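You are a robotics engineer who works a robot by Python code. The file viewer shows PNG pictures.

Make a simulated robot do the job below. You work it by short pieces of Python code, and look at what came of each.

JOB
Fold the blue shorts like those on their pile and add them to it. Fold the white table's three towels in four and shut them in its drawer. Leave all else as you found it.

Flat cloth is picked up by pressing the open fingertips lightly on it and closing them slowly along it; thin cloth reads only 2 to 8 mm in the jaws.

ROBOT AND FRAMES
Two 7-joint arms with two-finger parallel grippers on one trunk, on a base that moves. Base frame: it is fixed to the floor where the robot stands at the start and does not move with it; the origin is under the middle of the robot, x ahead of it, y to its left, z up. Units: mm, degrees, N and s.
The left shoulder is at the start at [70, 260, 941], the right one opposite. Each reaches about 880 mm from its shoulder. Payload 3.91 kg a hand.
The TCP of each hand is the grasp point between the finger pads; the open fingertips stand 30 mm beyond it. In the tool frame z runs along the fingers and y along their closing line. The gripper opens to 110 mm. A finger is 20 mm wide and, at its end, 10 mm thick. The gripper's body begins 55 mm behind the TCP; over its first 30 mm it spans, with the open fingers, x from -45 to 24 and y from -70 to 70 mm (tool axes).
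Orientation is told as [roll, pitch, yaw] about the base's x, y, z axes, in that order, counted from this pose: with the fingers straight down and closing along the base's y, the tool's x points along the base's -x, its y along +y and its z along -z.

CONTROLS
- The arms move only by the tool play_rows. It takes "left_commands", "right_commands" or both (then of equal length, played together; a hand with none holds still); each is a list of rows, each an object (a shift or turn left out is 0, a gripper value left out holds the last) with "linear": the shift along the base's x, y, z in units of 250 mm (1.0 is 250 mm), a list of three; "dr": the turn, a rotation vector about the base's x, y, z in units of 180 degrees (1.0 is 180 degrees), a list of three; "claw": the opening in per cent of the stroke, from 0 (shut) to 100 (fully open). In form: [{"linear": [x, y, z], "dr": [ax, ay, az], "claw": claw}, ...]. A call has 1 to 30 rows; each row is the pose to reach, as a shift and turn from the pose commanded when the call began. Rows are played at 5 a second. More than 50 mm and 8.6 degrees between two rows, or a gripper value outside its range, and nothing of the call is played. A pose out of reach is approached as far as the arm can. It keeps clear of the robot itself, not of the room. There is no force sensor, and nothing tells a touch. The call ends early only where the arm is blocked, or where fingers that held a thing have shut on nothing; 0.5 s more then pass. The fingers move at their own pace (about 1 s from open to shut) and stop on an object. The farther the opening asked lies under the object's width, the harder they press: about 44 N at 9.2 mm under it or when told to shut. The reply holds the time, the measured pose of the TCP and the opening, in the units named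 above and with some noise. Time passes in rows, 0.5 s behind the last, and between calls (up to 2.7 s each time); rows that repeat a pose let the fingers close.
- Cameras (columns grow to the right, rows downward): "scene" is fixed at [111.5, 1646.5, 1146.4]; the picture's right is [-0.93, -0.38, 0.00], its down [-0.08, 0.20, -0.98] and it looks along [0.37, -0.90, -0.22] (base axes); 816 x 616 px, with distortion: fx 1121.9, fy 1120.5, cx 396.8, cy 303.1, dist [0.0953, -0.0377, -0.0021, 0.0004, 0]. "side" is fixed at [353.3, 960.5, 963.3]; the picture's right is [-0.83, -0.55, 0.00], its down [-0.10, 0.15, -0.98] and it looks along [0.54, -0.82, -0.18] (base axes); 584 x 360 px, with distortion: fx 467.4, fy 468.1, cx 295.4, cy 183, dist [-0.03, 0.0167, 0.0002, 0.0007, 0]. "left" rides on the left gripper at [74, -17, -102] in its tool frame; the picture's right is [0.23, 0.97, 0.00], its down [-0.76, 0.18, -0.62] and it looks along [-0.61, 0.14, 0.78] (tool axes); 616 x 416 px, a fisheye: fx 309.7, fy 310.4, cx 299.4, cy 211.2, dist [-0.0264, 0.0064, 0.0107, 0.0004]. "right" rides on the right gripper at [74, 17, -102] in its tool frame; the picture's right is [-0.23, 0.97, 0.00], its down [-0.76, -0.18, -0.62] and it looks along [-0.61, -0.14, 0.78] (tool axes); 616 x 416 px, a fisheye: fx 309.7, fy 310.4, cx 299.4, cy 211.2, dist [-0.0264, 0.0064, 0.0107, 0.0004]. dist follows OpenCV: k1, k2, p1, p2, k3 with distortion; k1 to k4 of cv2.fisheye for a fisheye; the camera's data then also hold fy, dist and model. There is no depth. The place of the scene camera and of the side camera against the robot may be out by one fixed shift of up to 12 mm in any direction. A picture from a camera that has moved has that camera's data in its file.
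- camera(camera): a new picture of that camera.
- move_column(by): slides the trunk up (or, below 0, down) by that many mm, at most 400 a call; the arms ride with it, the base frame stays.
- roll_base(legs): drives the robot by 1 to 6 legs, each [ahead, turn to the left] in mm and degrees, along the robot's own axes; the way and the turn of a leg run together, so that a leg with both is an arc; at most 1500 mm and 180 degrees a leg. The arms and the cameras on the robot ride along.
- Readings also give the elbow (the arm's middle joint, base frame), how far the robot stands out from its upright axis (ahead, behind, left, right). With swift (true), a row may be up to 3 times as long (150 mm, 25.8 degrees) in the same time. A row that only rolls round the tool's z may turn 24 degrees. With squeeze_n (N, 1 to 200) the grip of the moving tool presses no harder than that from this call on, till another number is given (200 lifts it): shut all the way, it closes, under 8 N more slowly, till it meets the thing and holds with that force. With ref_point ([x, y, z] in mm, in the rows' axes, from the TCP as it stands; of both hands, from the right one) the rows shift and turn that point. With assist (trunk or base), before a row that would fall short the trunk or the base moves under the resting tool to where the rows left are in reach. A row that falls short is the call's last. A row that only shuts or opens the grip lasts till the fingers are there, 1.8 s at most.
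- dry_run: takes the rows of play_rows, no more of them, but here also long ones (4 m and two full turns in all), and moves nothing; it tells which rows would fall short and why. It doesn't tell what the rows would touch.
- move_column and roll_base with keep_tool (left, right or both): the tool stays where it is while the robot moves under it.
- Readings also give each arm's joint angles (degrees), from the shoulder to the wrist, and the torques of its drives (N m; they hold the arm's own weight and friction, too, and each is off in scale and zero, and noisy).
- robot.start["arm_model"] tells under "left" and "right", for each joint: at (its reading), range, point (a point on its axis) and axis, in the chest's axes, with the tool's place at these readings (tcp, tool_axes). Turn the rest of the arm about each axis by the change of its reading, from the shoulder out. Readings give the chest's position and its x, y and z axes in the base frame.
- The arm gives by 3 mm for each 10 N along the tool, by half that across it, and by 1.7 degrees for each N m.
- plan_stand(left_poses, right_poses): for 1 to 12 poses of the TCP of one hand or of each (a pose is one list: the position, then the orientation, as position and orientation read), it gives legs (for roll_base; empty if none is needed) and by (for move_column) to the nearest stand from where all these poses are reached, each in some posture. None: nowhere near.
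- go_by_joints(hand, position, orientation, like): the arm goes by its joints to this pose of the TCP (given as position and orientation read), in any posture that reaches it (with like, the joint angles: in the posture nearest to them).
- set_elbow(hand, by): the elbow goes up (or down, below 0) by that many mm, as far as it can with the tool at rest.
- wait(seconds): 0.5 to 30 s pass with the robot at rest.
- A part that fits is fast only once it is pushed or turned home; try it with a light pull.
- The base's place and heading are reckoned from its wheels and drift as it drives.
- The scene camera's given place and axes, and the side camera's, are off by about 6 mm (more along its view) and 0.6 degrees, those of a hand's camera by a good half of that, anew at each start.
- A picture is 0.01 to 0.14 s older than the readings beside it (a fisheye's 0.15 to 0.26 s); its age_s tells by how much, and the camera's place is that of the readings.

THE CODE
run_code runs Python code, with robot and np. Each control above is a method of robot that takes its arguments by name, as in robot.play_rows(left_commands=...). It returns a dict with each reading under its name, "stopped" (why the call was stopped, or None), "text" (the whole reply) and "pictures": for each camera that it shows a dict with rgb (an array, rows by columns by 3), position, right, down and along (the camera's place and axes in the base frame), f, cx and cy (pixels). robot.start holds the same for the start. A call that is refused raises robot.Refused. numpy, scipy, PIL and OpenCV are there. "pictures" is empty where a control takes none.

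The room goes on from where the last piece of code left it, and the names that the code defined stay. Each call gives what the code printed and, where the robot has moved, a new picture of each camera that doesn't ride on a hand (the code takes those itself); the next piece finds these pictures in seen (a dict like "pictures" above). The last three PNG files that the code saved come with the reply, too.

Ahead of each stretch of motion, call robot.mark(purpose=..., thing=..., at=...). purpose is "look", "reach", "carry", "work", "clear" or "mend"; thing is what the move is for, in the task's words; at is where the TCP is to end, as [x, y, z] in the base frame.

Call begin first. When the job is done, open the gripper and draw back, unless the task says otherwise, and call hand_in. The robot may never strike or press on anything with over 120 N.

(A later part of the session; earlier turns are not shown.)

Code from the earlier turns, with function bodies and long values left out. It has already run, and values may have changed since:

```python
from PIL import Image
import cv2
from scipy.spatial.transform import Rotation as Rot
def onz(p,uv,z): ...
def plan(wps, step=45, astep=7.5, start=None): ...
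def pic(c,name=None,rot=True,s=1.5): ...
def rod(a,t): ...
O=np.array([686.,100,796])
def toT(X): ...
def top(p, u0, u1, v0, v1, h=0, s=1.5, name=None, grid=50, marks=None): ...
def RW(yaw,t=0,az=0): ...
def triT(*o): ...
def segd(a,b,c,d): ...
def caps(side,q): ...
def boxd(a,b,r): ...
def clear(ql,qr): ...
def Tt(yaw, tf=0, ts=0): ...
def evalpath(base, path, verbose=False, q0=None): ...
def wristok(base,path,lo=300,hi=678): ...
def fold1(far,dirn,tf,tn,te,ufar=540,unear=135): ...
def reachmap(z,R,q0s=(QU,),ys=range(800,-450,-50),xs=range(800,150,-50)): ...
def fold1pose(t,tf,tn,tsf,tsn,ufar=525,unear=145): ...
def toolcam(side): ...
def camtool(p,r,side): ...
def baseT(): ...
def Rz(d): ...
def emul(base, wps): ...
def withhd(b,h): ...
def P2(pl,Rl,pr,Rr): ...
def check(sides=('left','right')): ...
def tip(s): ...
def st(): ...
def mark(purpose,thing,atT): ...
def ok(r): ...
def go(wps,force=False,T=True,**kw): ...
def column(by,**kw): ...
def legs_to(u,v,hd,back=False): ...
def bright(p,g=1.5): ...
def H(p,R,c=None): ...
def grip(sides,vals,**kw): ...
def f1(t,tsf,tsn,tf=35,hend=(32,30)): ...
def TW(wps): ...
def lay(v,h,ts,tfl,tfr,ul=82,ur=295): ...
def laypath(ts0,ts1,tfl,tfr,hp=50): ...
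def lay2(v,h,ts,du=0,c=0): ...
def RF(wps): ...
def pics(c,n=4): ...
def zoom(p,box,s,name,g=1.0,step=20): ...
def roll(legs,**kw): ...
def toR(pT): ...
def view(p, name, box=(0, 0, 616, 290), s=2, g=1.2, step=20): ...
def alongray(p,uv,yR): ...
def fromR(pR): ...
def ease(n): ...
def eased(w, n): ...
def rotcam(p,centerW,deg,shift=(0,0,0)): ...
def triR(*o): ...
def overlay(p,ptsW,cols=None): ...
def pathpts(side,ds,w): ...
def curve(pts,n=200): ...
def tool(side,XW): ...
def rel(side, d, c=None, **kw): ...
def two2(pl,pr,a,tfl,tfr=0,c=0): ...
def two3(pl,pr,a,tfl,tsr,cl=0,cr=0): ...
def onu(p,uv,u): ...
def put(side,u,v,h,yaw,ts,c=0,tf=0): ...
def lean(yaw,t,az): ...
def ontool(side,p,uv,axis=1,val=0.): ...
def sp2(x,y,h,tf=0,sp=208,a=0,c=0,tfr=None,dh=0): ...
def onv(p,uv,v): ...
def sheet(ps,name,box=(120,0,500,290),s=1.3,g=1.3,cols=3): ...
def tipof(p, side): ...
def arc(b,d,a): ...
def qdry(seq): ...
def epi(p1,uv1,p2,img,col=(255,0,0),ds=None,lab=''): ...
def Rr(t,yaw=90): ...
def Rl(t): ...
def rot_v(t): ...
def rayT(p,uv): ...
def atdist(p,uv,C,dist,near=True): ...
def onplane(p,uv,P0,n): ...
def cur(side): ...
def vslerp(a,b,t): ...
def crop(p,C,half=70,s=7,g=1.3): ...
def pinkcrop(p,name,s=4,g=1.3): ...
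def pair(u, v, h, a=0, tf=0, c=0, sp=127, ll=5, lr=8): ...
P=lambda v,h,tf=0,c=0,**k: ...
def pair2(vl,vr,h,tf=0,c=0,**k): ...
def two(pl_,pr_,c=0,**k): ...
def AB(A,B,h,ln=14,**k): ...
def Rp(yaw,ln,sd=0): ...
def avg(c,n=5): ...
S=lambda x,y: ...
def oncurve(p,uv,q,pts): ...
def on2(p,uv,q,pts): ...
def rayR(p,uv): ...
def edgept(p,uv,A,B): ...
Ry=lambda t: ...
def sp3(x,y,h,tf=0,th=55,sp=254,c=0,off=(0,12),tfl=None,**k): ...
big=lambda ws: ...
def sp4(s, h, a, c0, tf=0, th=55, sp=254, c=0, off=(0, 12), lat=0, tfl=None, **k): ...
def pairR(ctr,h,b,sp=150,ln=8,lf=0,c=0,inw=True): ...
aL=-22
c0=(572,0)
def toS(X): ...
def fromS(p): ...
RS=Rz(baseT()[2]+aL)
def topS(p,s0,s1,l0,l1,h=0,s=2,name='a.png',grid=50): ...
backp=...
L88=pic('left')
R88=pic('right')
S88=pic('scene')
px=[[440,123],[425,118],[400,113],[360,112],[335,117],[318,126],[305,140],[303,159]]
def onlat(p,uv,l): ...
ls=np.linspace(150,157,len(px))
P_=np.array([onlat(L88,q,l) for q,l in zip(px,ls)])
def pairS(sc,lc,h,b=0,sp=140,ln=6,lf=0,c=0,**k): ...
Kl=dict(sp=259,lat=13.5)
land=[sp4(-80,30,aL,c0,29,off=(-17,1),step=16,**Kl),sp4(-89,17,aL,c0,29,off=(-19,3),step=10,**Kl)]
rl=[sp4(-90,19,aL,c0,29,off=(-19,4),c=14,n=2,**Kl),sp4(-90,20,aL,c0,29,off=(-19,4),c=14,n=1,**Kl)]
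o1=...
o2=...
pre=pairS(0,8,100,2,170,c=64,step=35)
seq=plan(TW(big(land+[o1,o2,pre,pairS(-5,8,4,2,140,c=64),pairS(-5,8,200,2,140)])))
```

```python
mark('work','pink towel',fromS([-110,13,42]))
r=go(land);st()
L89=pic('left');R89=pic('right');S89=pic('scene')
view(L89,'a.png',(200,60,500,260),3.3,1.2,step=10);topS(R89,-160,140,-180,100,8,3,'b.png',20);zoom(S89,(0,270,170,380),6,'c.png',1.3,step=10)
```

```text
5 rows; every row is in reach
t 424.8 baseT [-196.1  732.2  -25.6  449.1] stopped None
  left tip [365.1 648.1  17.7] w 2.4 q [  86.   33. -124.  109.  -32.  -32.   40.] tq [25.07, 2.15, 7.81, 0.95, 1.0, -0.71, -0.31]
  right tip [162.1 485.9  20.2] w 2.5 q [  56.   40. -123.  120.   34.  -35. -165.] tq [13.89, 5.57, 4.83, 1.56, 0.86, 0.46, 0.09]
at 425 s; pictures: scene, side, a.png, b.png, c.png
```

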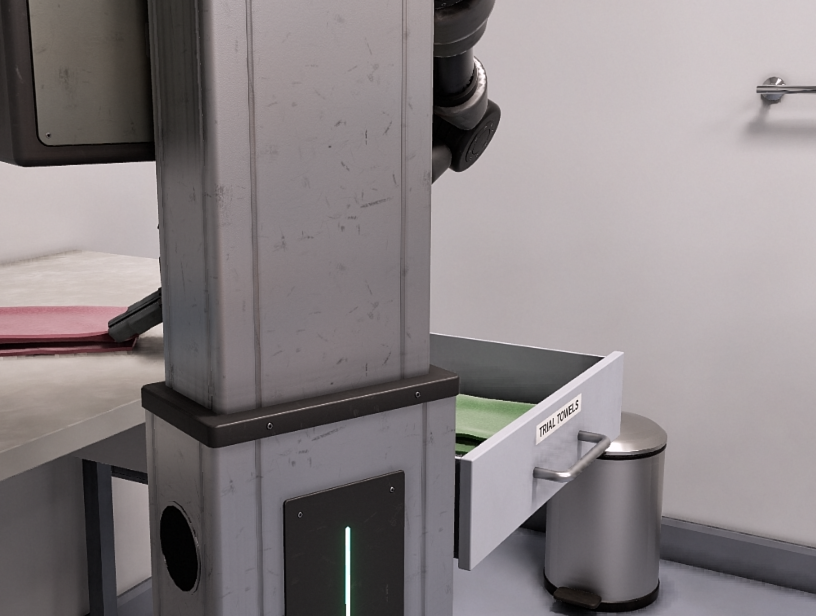

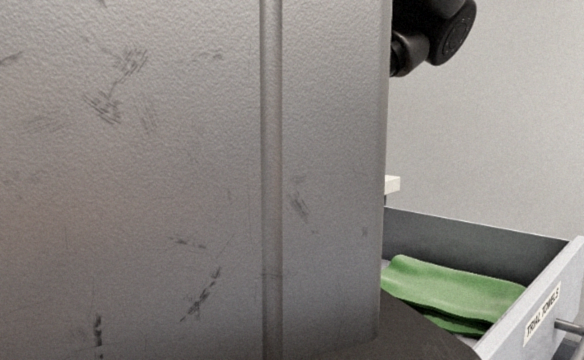

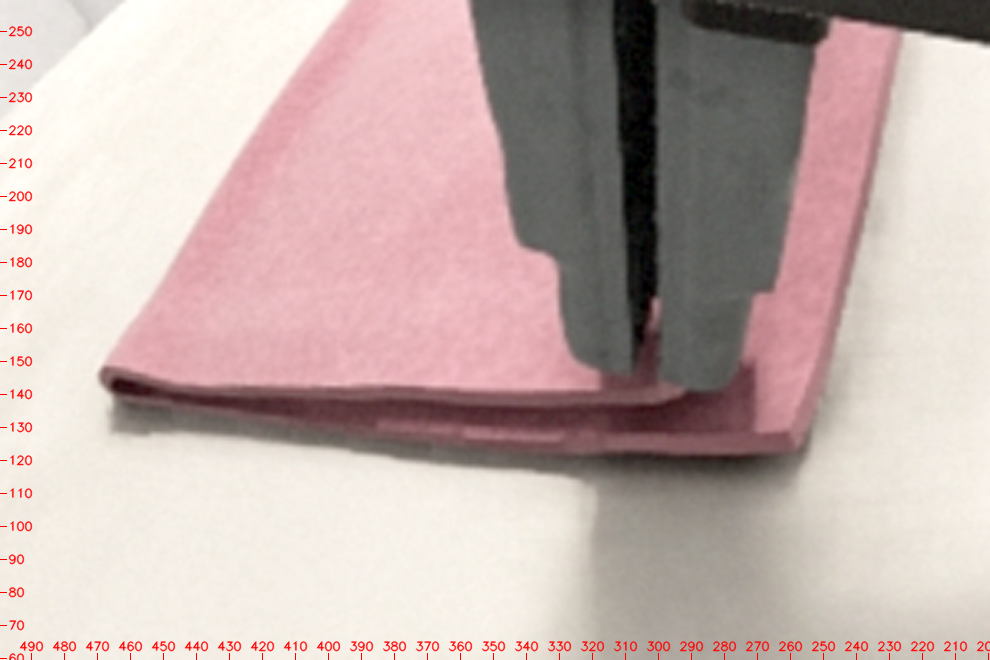

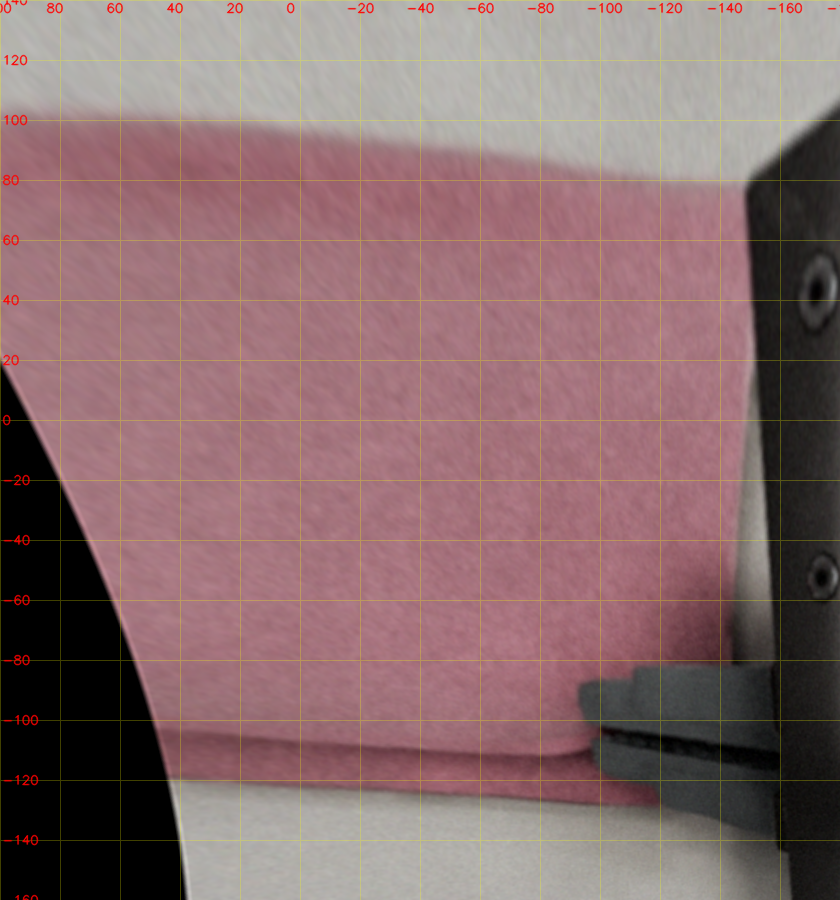

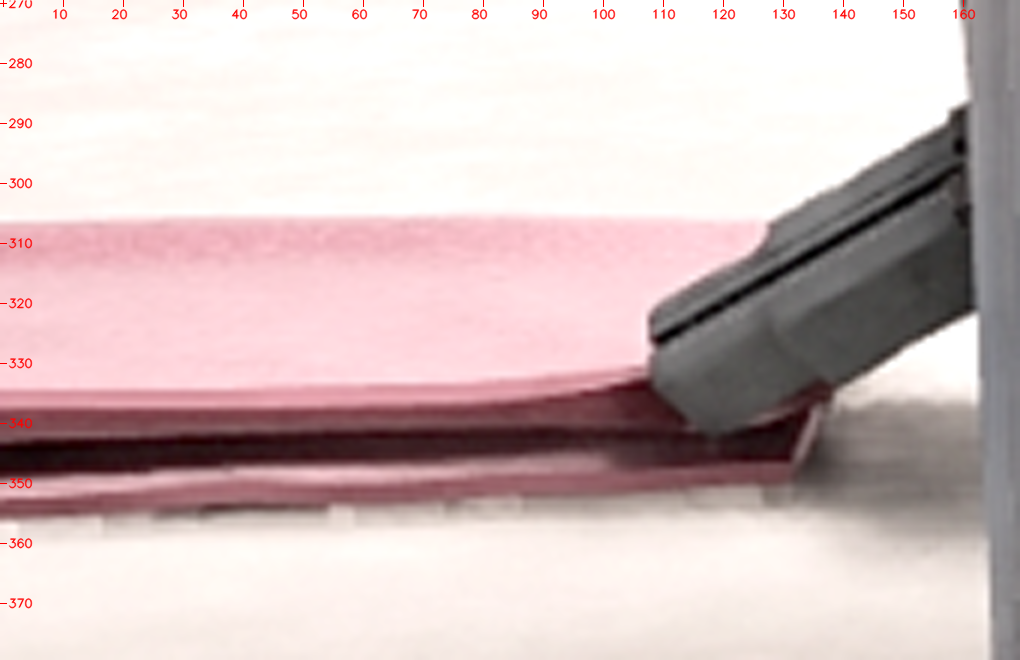

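```python
mark('clear','pink towel',fromS([-120,0,70]))
r=go(rl+[o1])
mark('reach','pink towel',fromS([-10,8,35]))
r=go([o2,pairS(-10,8,95,3,170,c=64,step=35)]);st()
L90=avg('left',2);R90=avg('right',2)
topS(L90,-160,140,-180,200,9,2.6,'a.png',20);topS(R90,-160,140,-180,200,9,2.6,'b.png',20);zoom(pic('scene'),(0,270,170,380),6,'c.png',1.3,step=10)
```

```text
6 rows; every row is in reach
17 rows; every row is in reach
t 431.6 baseT [-196.4  732.   -25.6  448.1] stopped None
  left tip [257.4 557.5  95.4] w 71.6 q [  95.    6. -110.  102.  -69.   -5.  166.] tq [27.58, 1.02, 8.5, 0.07, 0.18, -0.18, -0.36]
  right tip [380.  437.4  94.6] w 71.5 q [  92.  -17. -134.   33.  -64.   37.  -12.] tq [27.55, 2.15, 3.36, -7.49, -0.02, -0.01, 0.14]
at 432 s; pictures: scene, side, a.png, b.png, c.png
```

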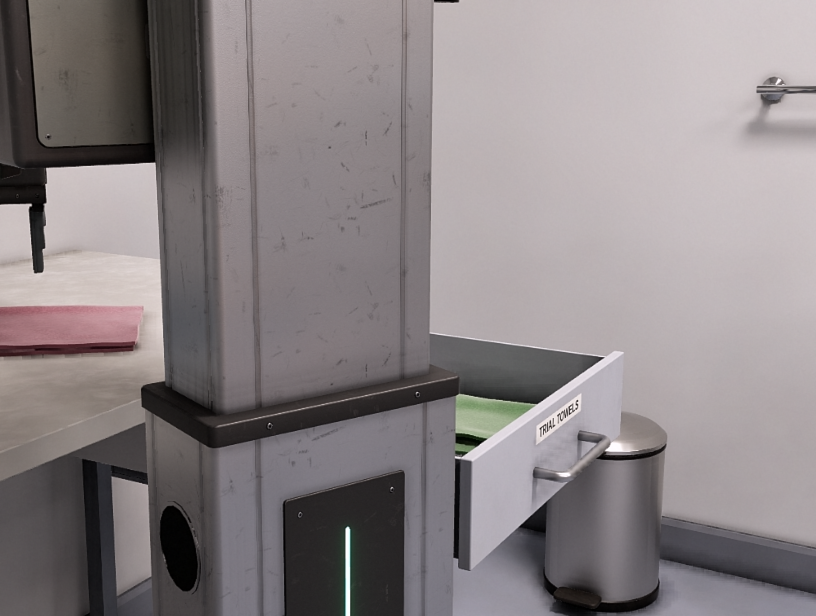

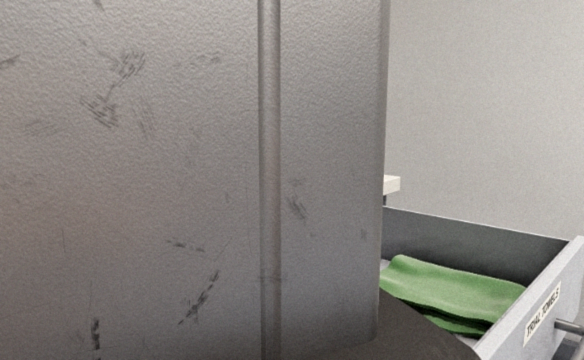

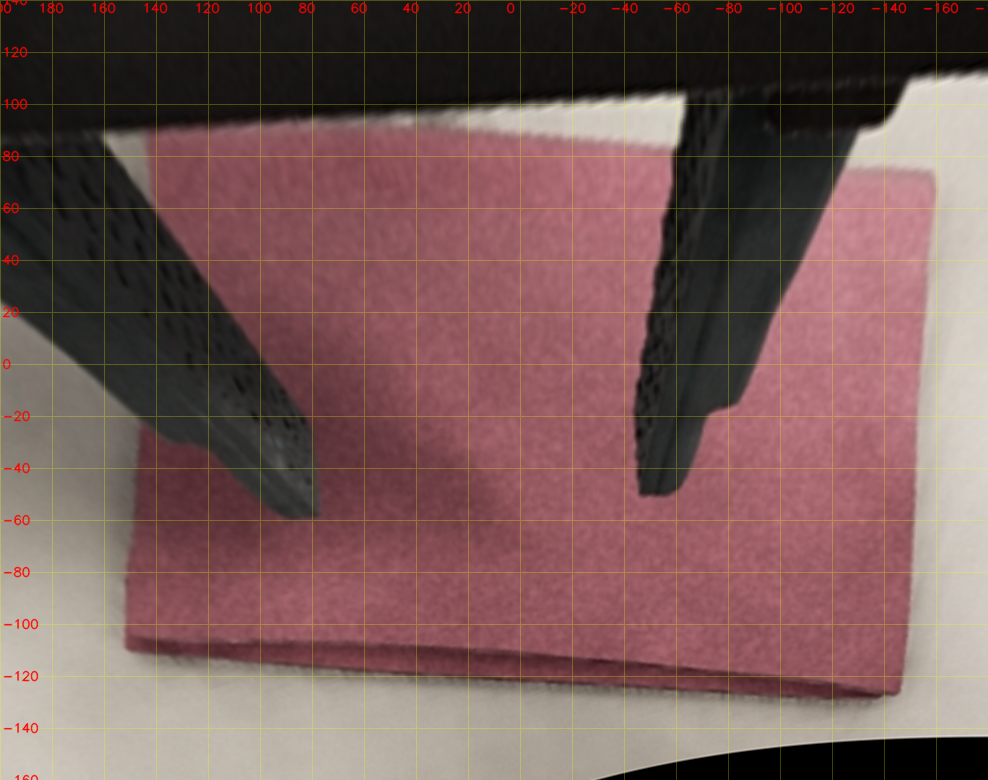

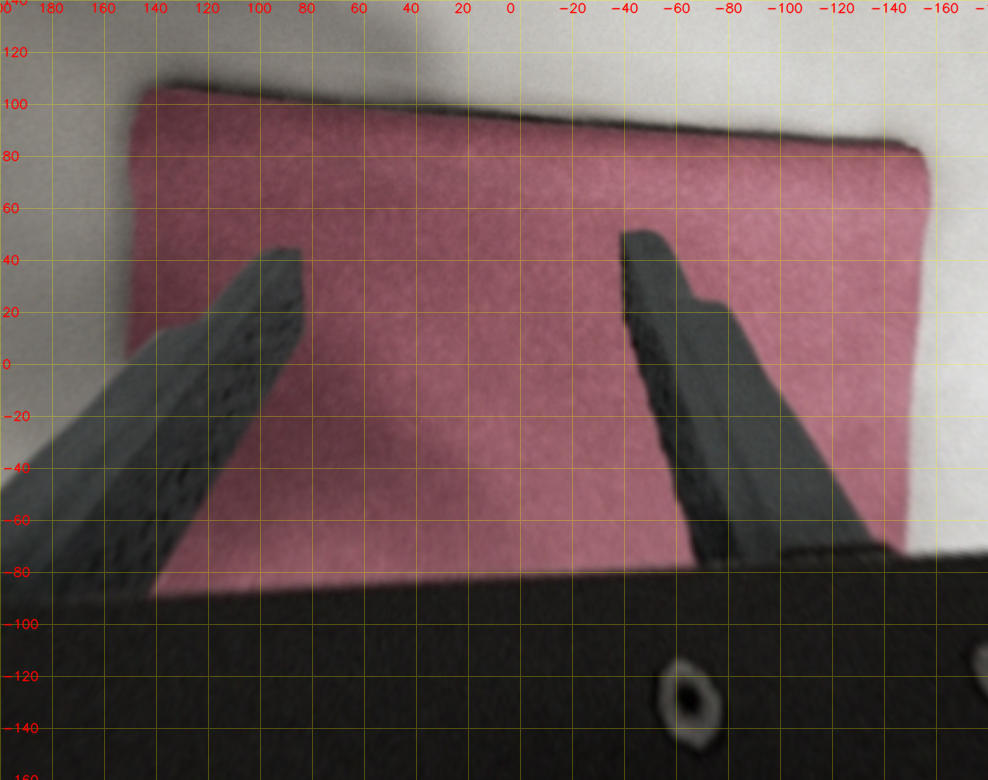

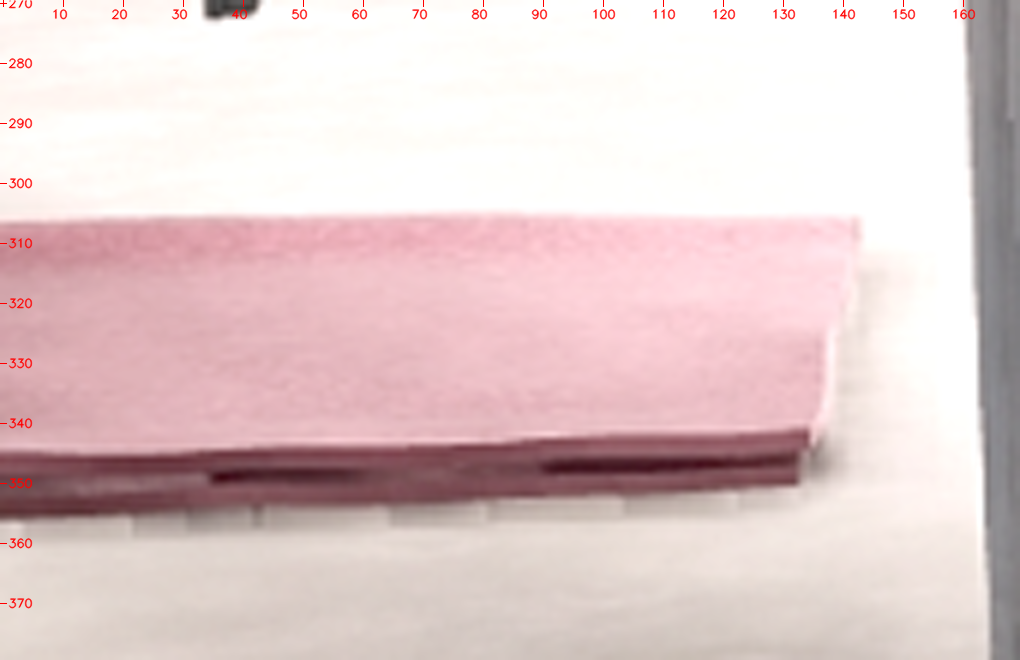

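```python
def pp(h,c,**k):
    w=pairS(-12,3.5,h,-3.3,132,ln=5,c=c,**k);return w
wl=pp(4.3,64,n=2)
print(toS(wl['left'][0]+30*wl['left'][1][:,2]).round(1),toS(wl['right'][0]+30*wl['right'][1][:,2]).round(1))
r=go([pp(35,64,step=25),pp(12,64,step=14),wl]);st()
r=go([{'left':(None,None,c),'right':(None,None,c)} for c in (48,32,16,0)]);st()
L91=pic('left');R91=pic('right');sheet([L91,R91],'a.png',(60,0,560,290),1.5,1.1,2)
```

```text
[-77.9   7.3   4.3] [53.9 -0.3  4.3]
7 rows; every row is in reach
t 433.7 baseT [-197.6  732.9  -25.6  446.4] stopped None
  left tip [271.7 547.    7.6] w 68.8 q [  86.    3. -116.   88.  -61.   -7.  150.] tq [23.53, -1.08, 6.6, 0.26, 0.2, 0.04, -0.18]
  right tip [356.4 444.7   7.1] w 70.4 q [  83.  -15. -129.   35.  -61.   25.   -6.] tq [22.36, 0.42, 3.27, -5.8, 0.15, -0.04, 0.14]
4 rows; every row is in reach
t 441.8 baseT [-197.8  732.5  -25.6  446.3] stopped None
  left tip [271.  546.2   8.3] w 8.2 q [  86.    3. -116.   89.  -61.   -8.  150.] tq [22.97, 0.19, 4.7, 0.45, -0.68, 0.09, -0.15]
  right tip [355.4 444.7   7.5] w 8.5 q [  83.  -15. -129.   35.  -61.   25.   -6.] tq [23.4, 0.34, 3.32, -5.91, 0.15, -0.15, 0.16]
at 442 s; pictures: scene, side, a.png
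```

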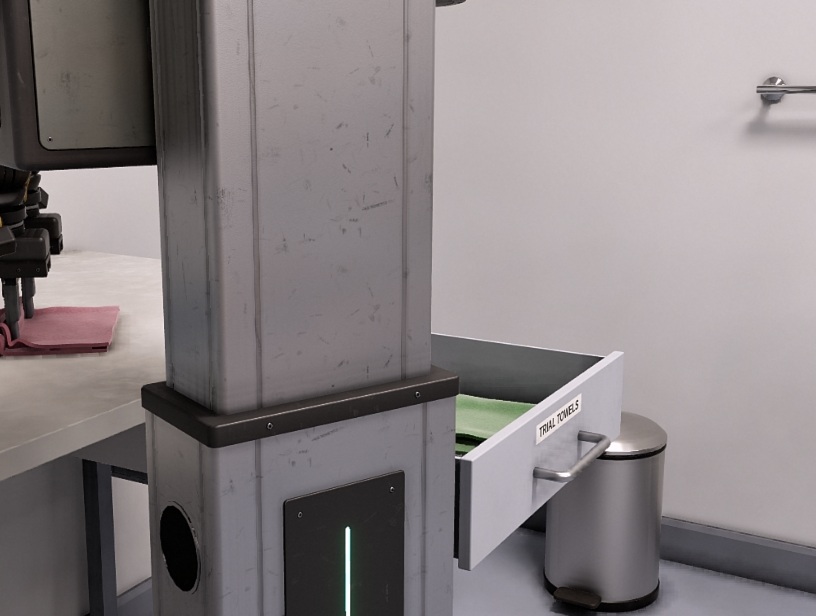

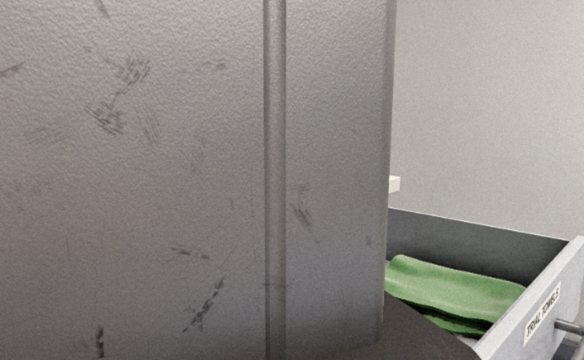

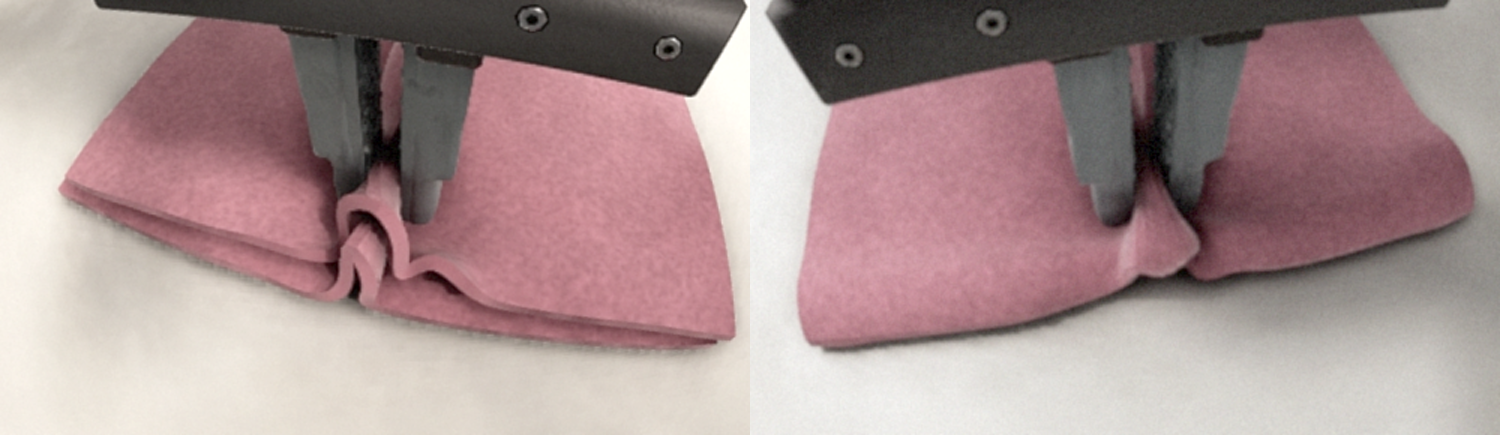

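```python
def pairRR(ctr,h,b,sp=132,ln=5,lf=0,c=0,tf=0,**k):
    R=Rz(b);o=np.r_[ctr,h];Rx=rod(np.array([1.,0,0]),np.radians(tf))
    return RF([dict(left=H(o-R@[sp/2,0,0],R@Rx@Ry(ln)@Tt(0),c),right=H(o+R@[sp/2,0,0],R@Rx@Ry(-lf)@Tt(180),c),**k)])[0]
cR=toR(fromS([-12,3.5,0]))[:2]
lift=[pp(50,0,step=16),pp(150,0,step=26),pairRR(cR,185,-42,astep=7),pairRR(cR+[10,0],190,-65,lf=2,astep=7),pairRR([590,-15],190,-93,lf=3,astep=7)]
mark('carry','pink towel',fromR([590,-15,220]))
r=go(lift);st()
```

```text
19 rows; every row is in reach
t 446.2 baseT [-196.1  732.5  -25.6  448.8] stopped None
  left tip [358.9 521.5 190.7] w 8.1 q [ 108.    3. -118.   75.  -62.   26.   72.] tq [30.8, 2.54, 6.46, -2.95, -0.14, -0.22, -0.52]
  right tip [297.1 406.7 189.5] w 7.7 q [ 105.    8. -111.   78.  -71.   19.   74.] tq [25.55, 3.16, 6.99, -5.64, -0.41, -0.13, 0.34]
at 446 s; pictures: scene, side
```

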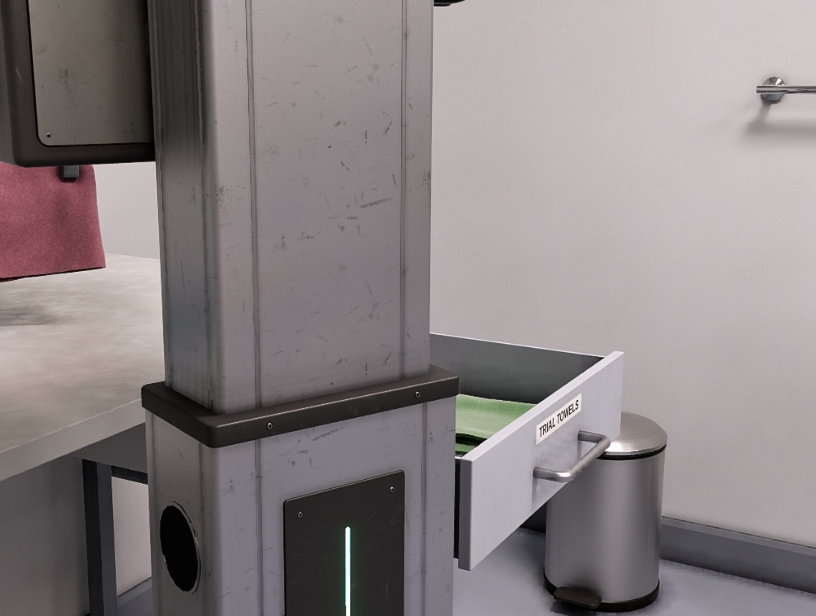

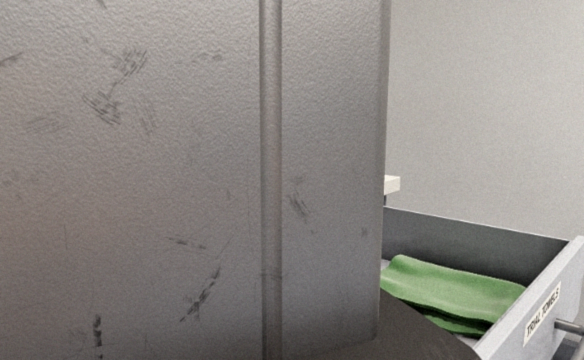

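```python
L92=pic('left');R92=pic('right');sheet([L92,R92],'a.png',(150,0,450,290),2.4,1.1,2)
```

```text
at 447 s; pictures: a.png
```

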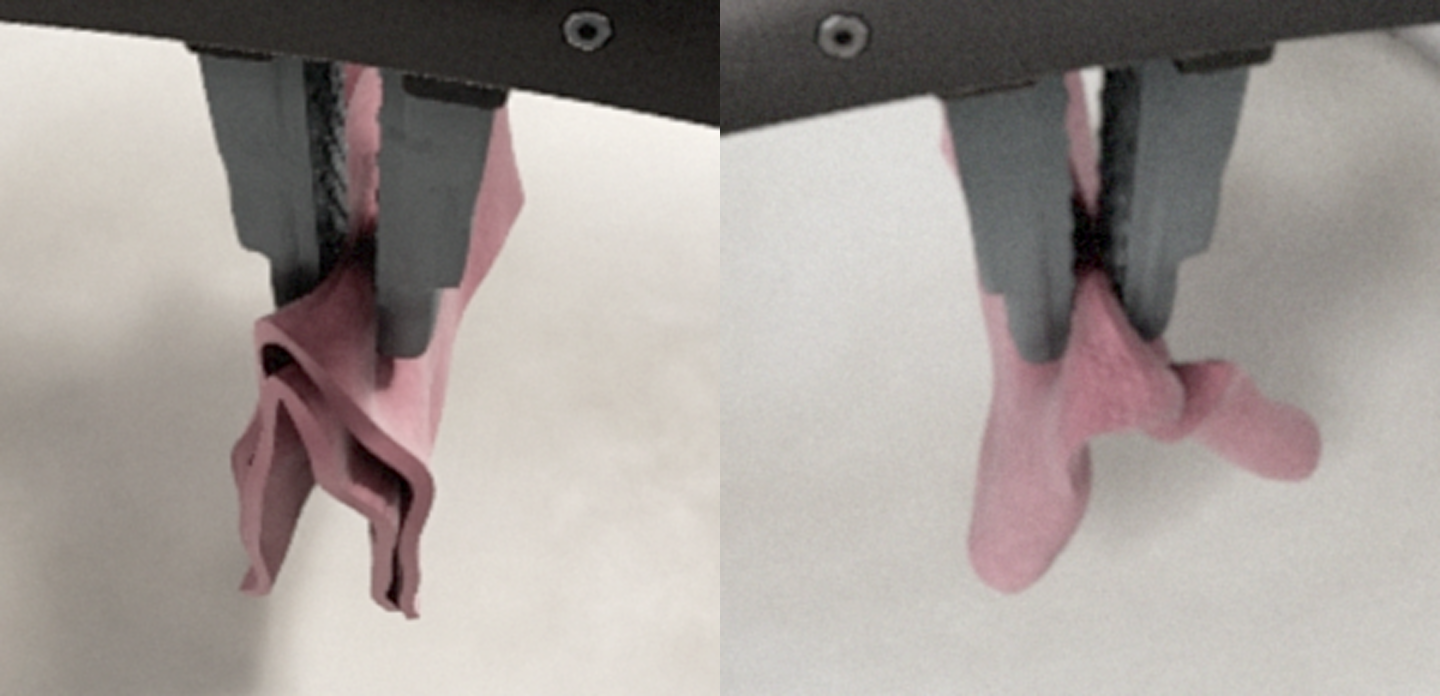

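```python
mark('carry','pink towel',[-165,145,220])
r=roll([(0,-61)]);st()
L93=pic('left');R93=pic('right');D93=avg('side',3);S93=pic('scene')
top(R93,-360,80,20,580,-43,1.7,'a.png');top(L93,-360,80,20,580,-43,1.7,'b.png');zoom(D93,(340,0,560,190),4.5,'c.png',1.5,step=10)
```

```text
t 452.2 baseT [-196.3  731.9  -85.3  448.8] stopped None
  left tip [-98.5 146.5 190.5] w 8.0 q [ 108.    3. -118.   76.  -62.   25.   72.] tq [30.57, 2.86, 6.91, -2.9, -0.23, -0.23, -0.54]
  right tip [-230.   141.3  189.3] w 7.6 q [ 105.    8. -111.   78.  -71.   19.   74.] tq [26.1, 3.62, 6.92, -6.02, -0.48, -0.04, 0.3]
at 452 s; pictures: scene, side, a.png, b.png, c.png
```

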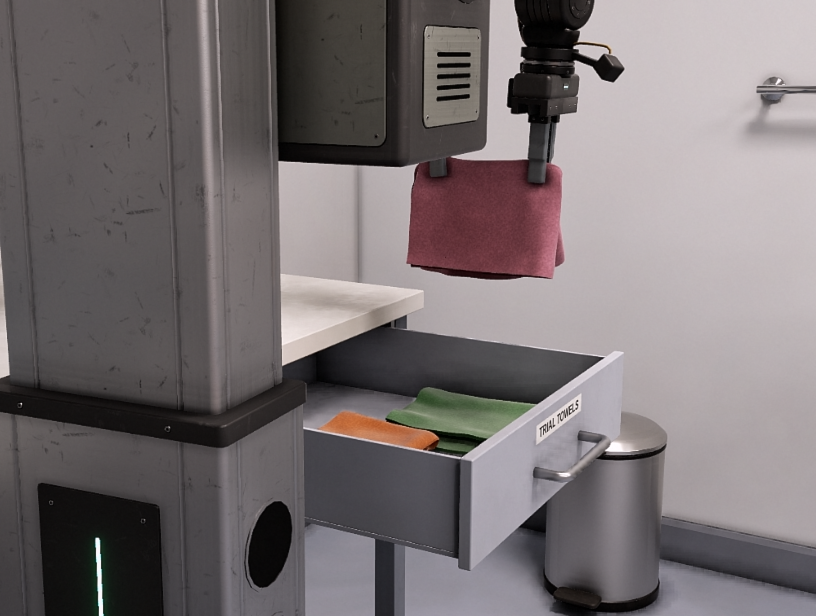

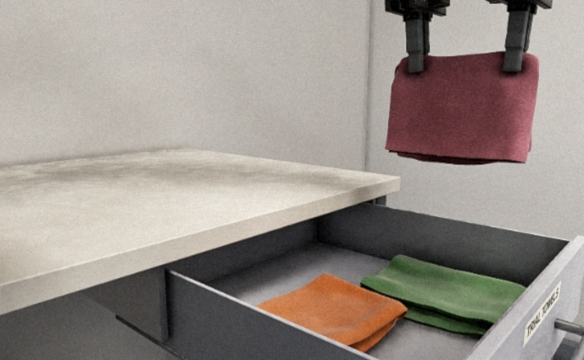

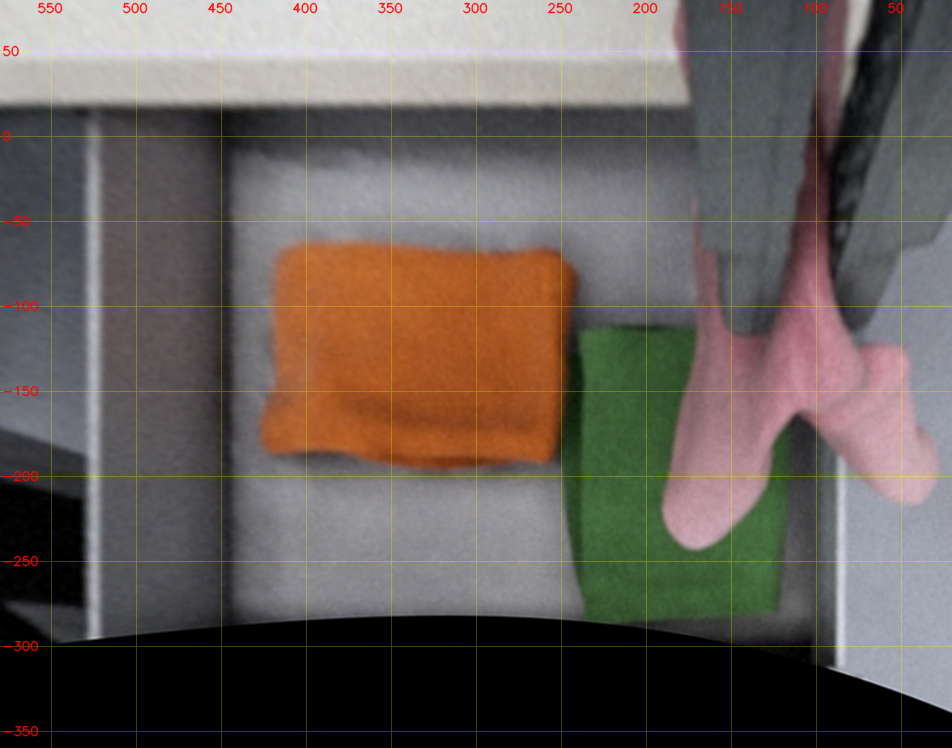

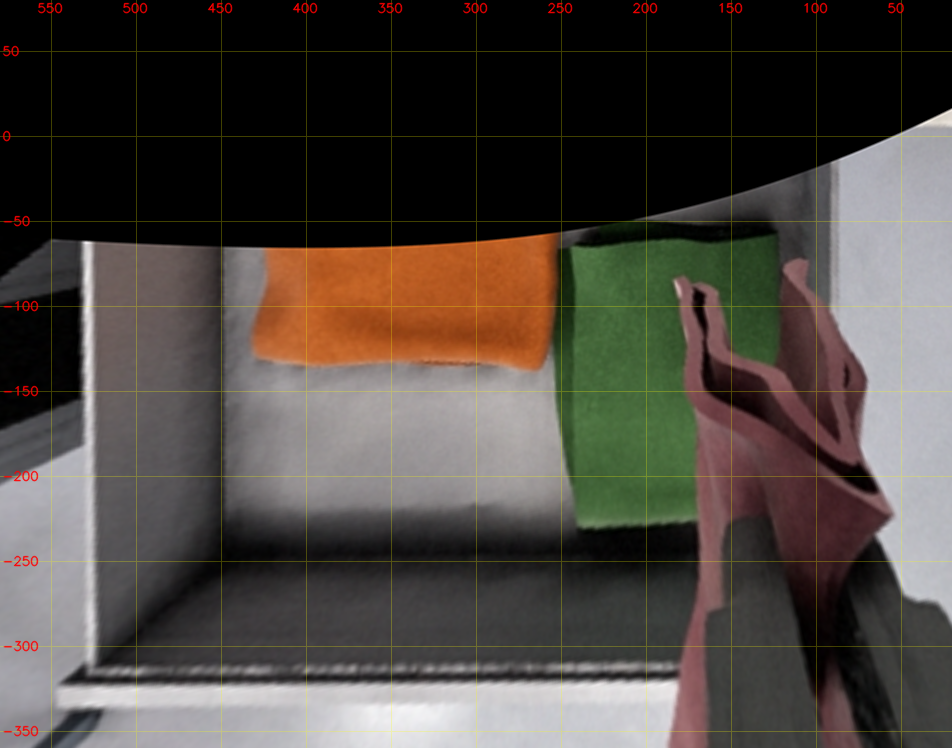

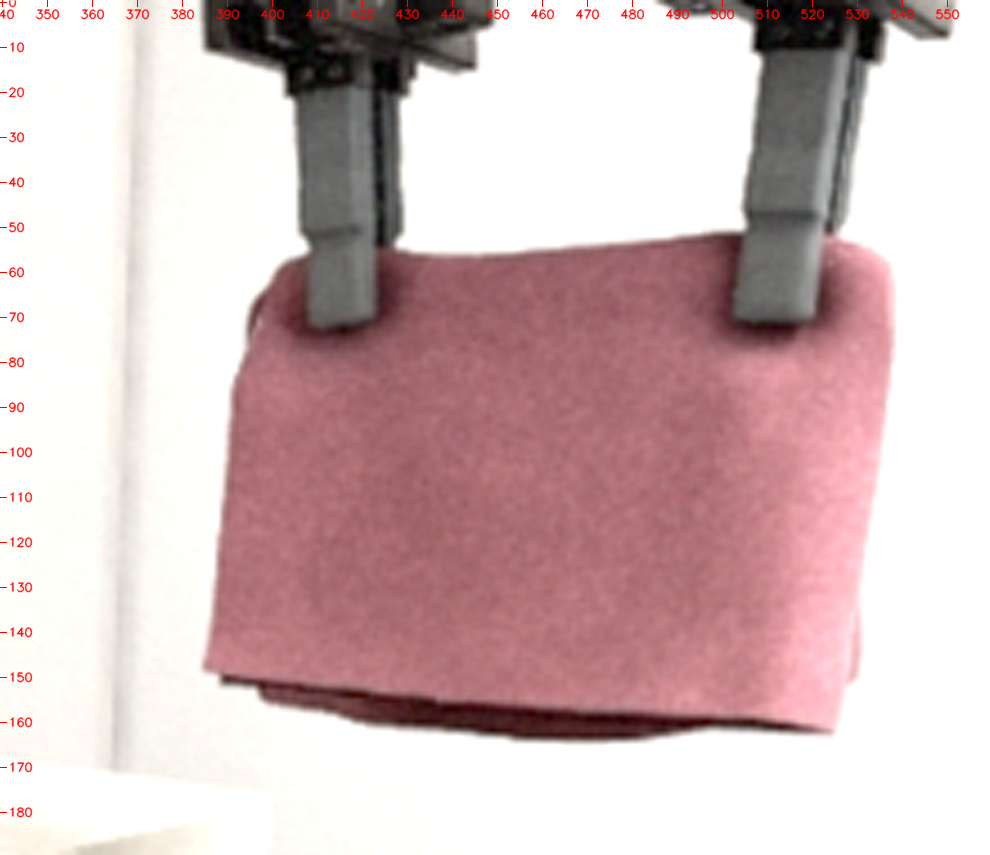

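```python
print(st())
```

```text
t 452.2 baseT [-196.3  731.9  -85.3  448.8] stopped None
  left tip [-98.5 146.5 190.5] w 8.0 q [ 108.    3. -118.   76.  -62.   25.   72.] tq [30.57, 2.86, 6.91, -2.9, -0.23, -0.23, -0.54]
  right tip [-230.   141.3  189.3] w 7.6 q [ 105.    8. -111.   78.  -71.   19.   74.] tq [26.1, 3.62, 6.92, -6.02, -0.48, -0.04, 0.3]
None
at 452 s; pictures: none, as the robot has not moved
```

```python
ps=pic('side');pc=pic('scene')
Image.fromarray(cv2.resize(ps['rgb'],None,fx=2,fy=2,interpolation=cv2.INTER_CUBIC)).save('a.png')
Image.fromarray(cv2.resize(pc['rgb'],None,fx=1.5,fy=1.5,interpolation=cv2.INTER_CUBIC)).save('b.png')
pl=pic('left');pr=pic('right')
sheet([pl,pr],'c.png',box=(0,0,616,416),s=1.3,cols=2)
```

```text
at 452 s; pictures: a.png, b.png, c.png
```

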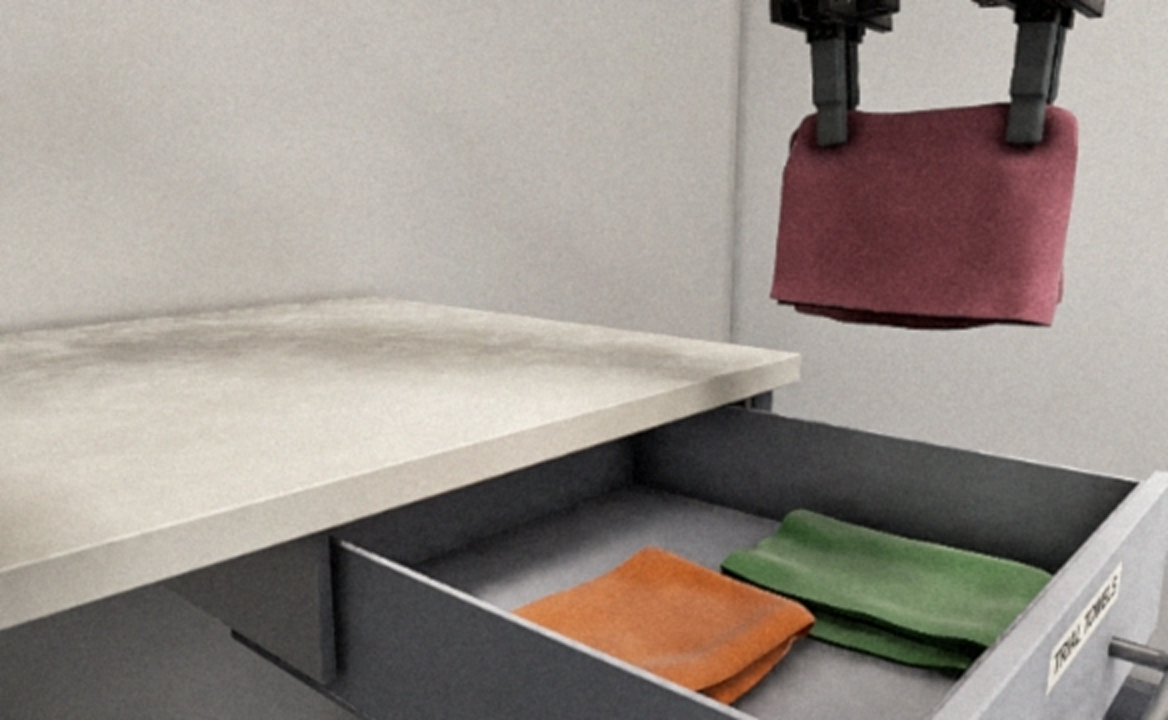

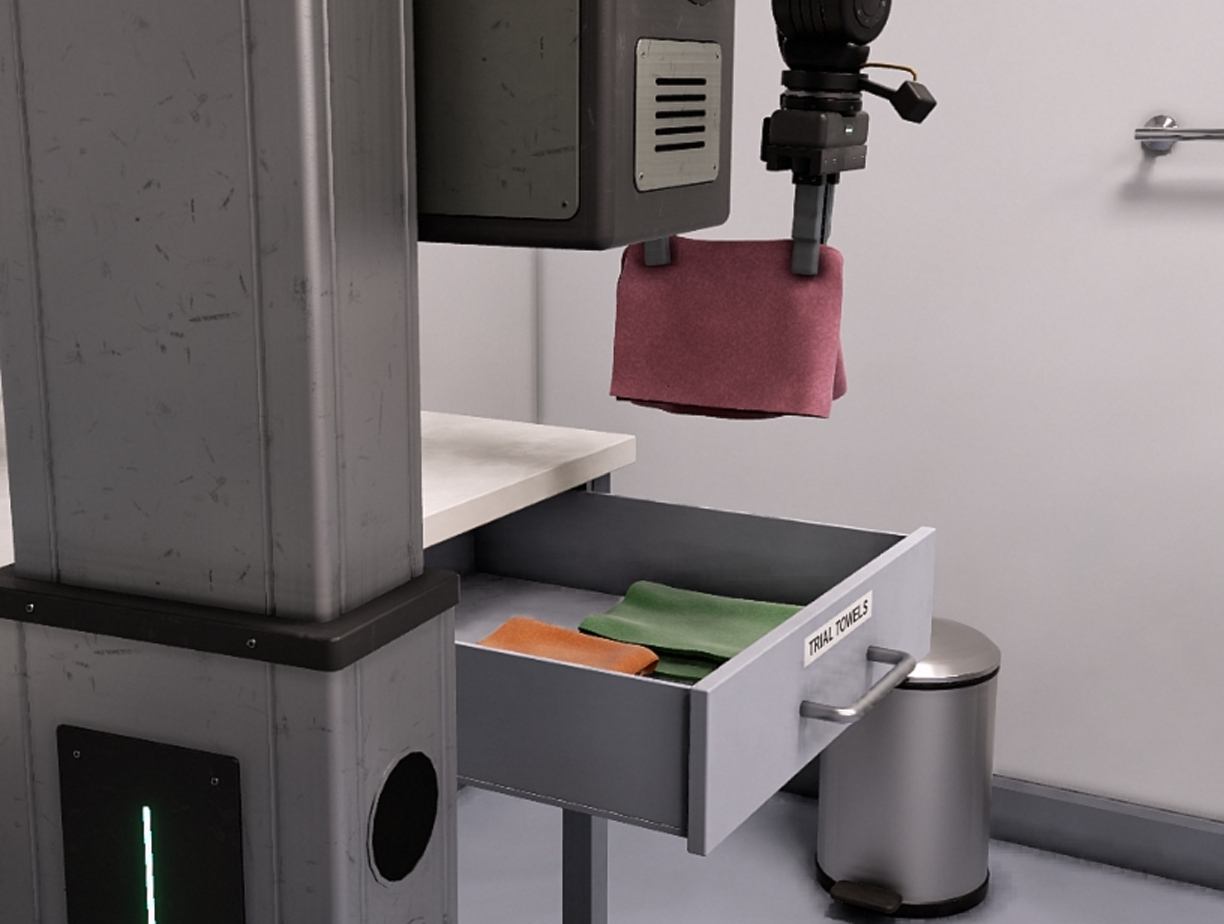

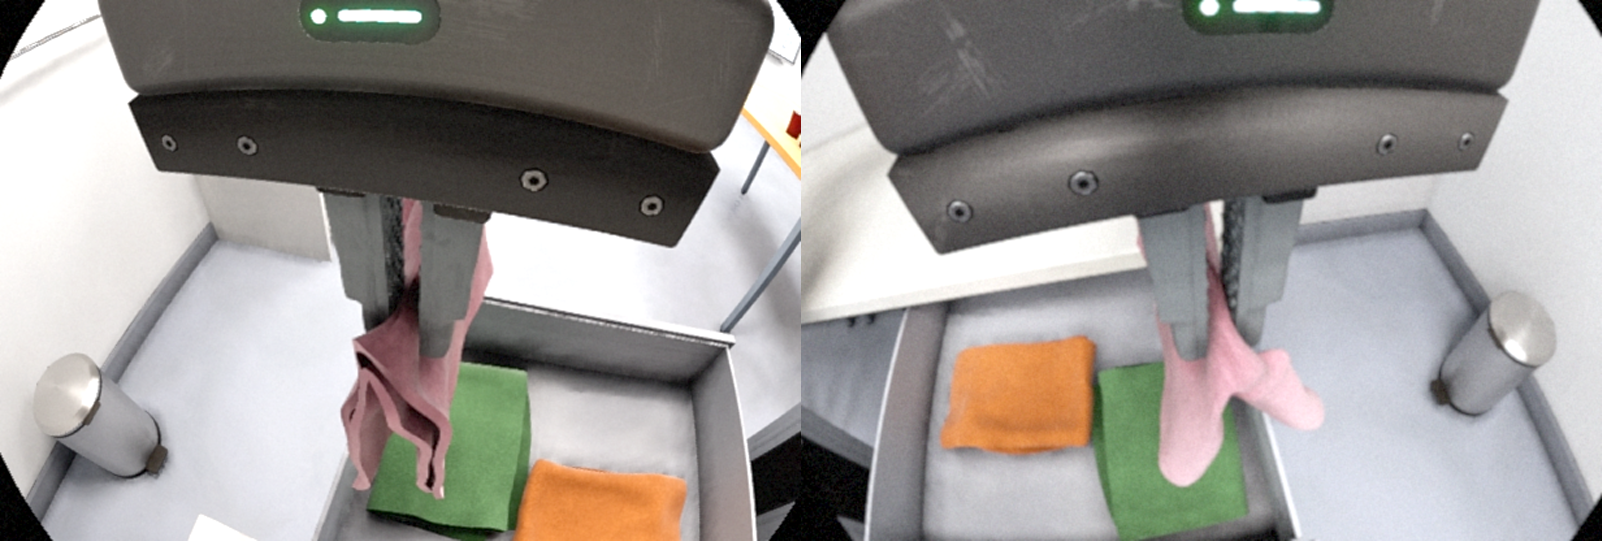

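```python
def P(v,h,tf,c=0,uc=-181,**k):
    w=pair(uc,v,h,-90,tf,c,sp=132,ll=5,lr=3);w.update(k);return w
print(cur('left')[0],cur('right')[0])
for s in('left','right'):
    print(s,np.round(Rot.from_matrix(pair(0,0,0,-90,0,0,132,5,3)[s][1]@cur(s)[1].T).as_rotvec(degrees=True),1))
path=[P(105,160,7,uc=-172),P(70,112,15,uc=-179),P(55,60,23),P(75,40,27),P(115,30,30),P(165,0,33),P(205,-50,35),P(230,-96,35)]
seq=plan(TW(path));print(len(seq['left']));print(qdry(seq))
# camera and body clearances at the last pose
w=P(230,-96,35)
for s,cy in(('left',-17),('right',17)):
    p,R,c=w[s]
    print(s,'cam',np.round(p+R@[74,cy,-102]),'body',[np.round(p+R@[x,y,-55]).tolist() for x in(-45,24) for y in(-70,70)])
```

```text
[-98.5 146.5 190.5] [-230.   141.3  189.3]
left [ 0.1  0.  -1.6]
right [-0.   0.1 -1.7]
14
every row is in reach
left cam [-30. 316.  -3.] body [[-152.0, 338.0, -64.0], [-152.0, 223.0, 17.0], [-84.0, 335.0, -69.0], [-84.0, 220.0, 12.0]]
right cam [-328.  317.   -1.] body [[-207.0, 223.0, 16.0], [-207.0, 337.0, -65.0], [-275.0, 221.0, 13.0], [-275.0, 335.0, -68.0]]
at 452 s; pictures: scene, side
```

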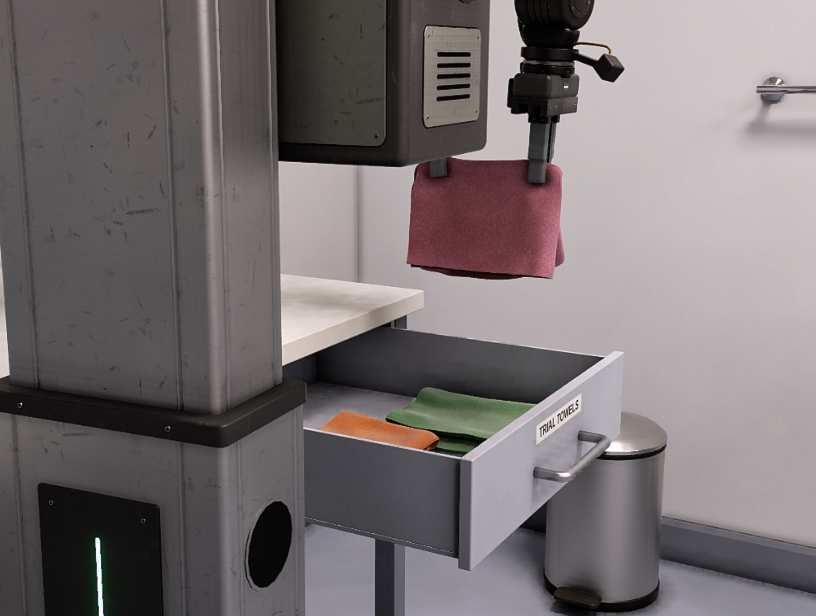

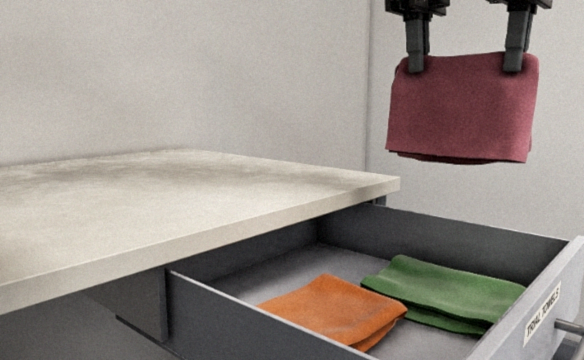

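```python
mark('carry','pink towel into the drawer',(-115,230,-70))
r=go([P(112,168,6,uc=-170),P(84,136,12,uc=-177),P(64,98,18,uc=-181),P(58,62,23)])
st()
pl=pic('left');pr=pic('right')
sheet([pl,pr],'c.png',box=(0,0,616,416),s=1.3,cols=2)
```

```text
4 rows; every row is in reach
t 453.5 baseT [-196.4  731.   -85.3  448.6] stopped None
  left tip [-115.6   57.9   62.1] w 7.9 q [  92.   -0. -122.   66.  -46.   -5.   65.] tq [32.32, 1.75, 6.48, -2.7, 0.3, -0.72, -0.33]
  right tip [-246.5   57.7   62.3] w 7.4 q [  92.    8. -120.   76.  -53.  -12.   73.] tq [26.33, 2.0, 6.58, -5.06, -0.06, -0.59, 0.18]
at 455 s; pictures: scene, side, c.png
```

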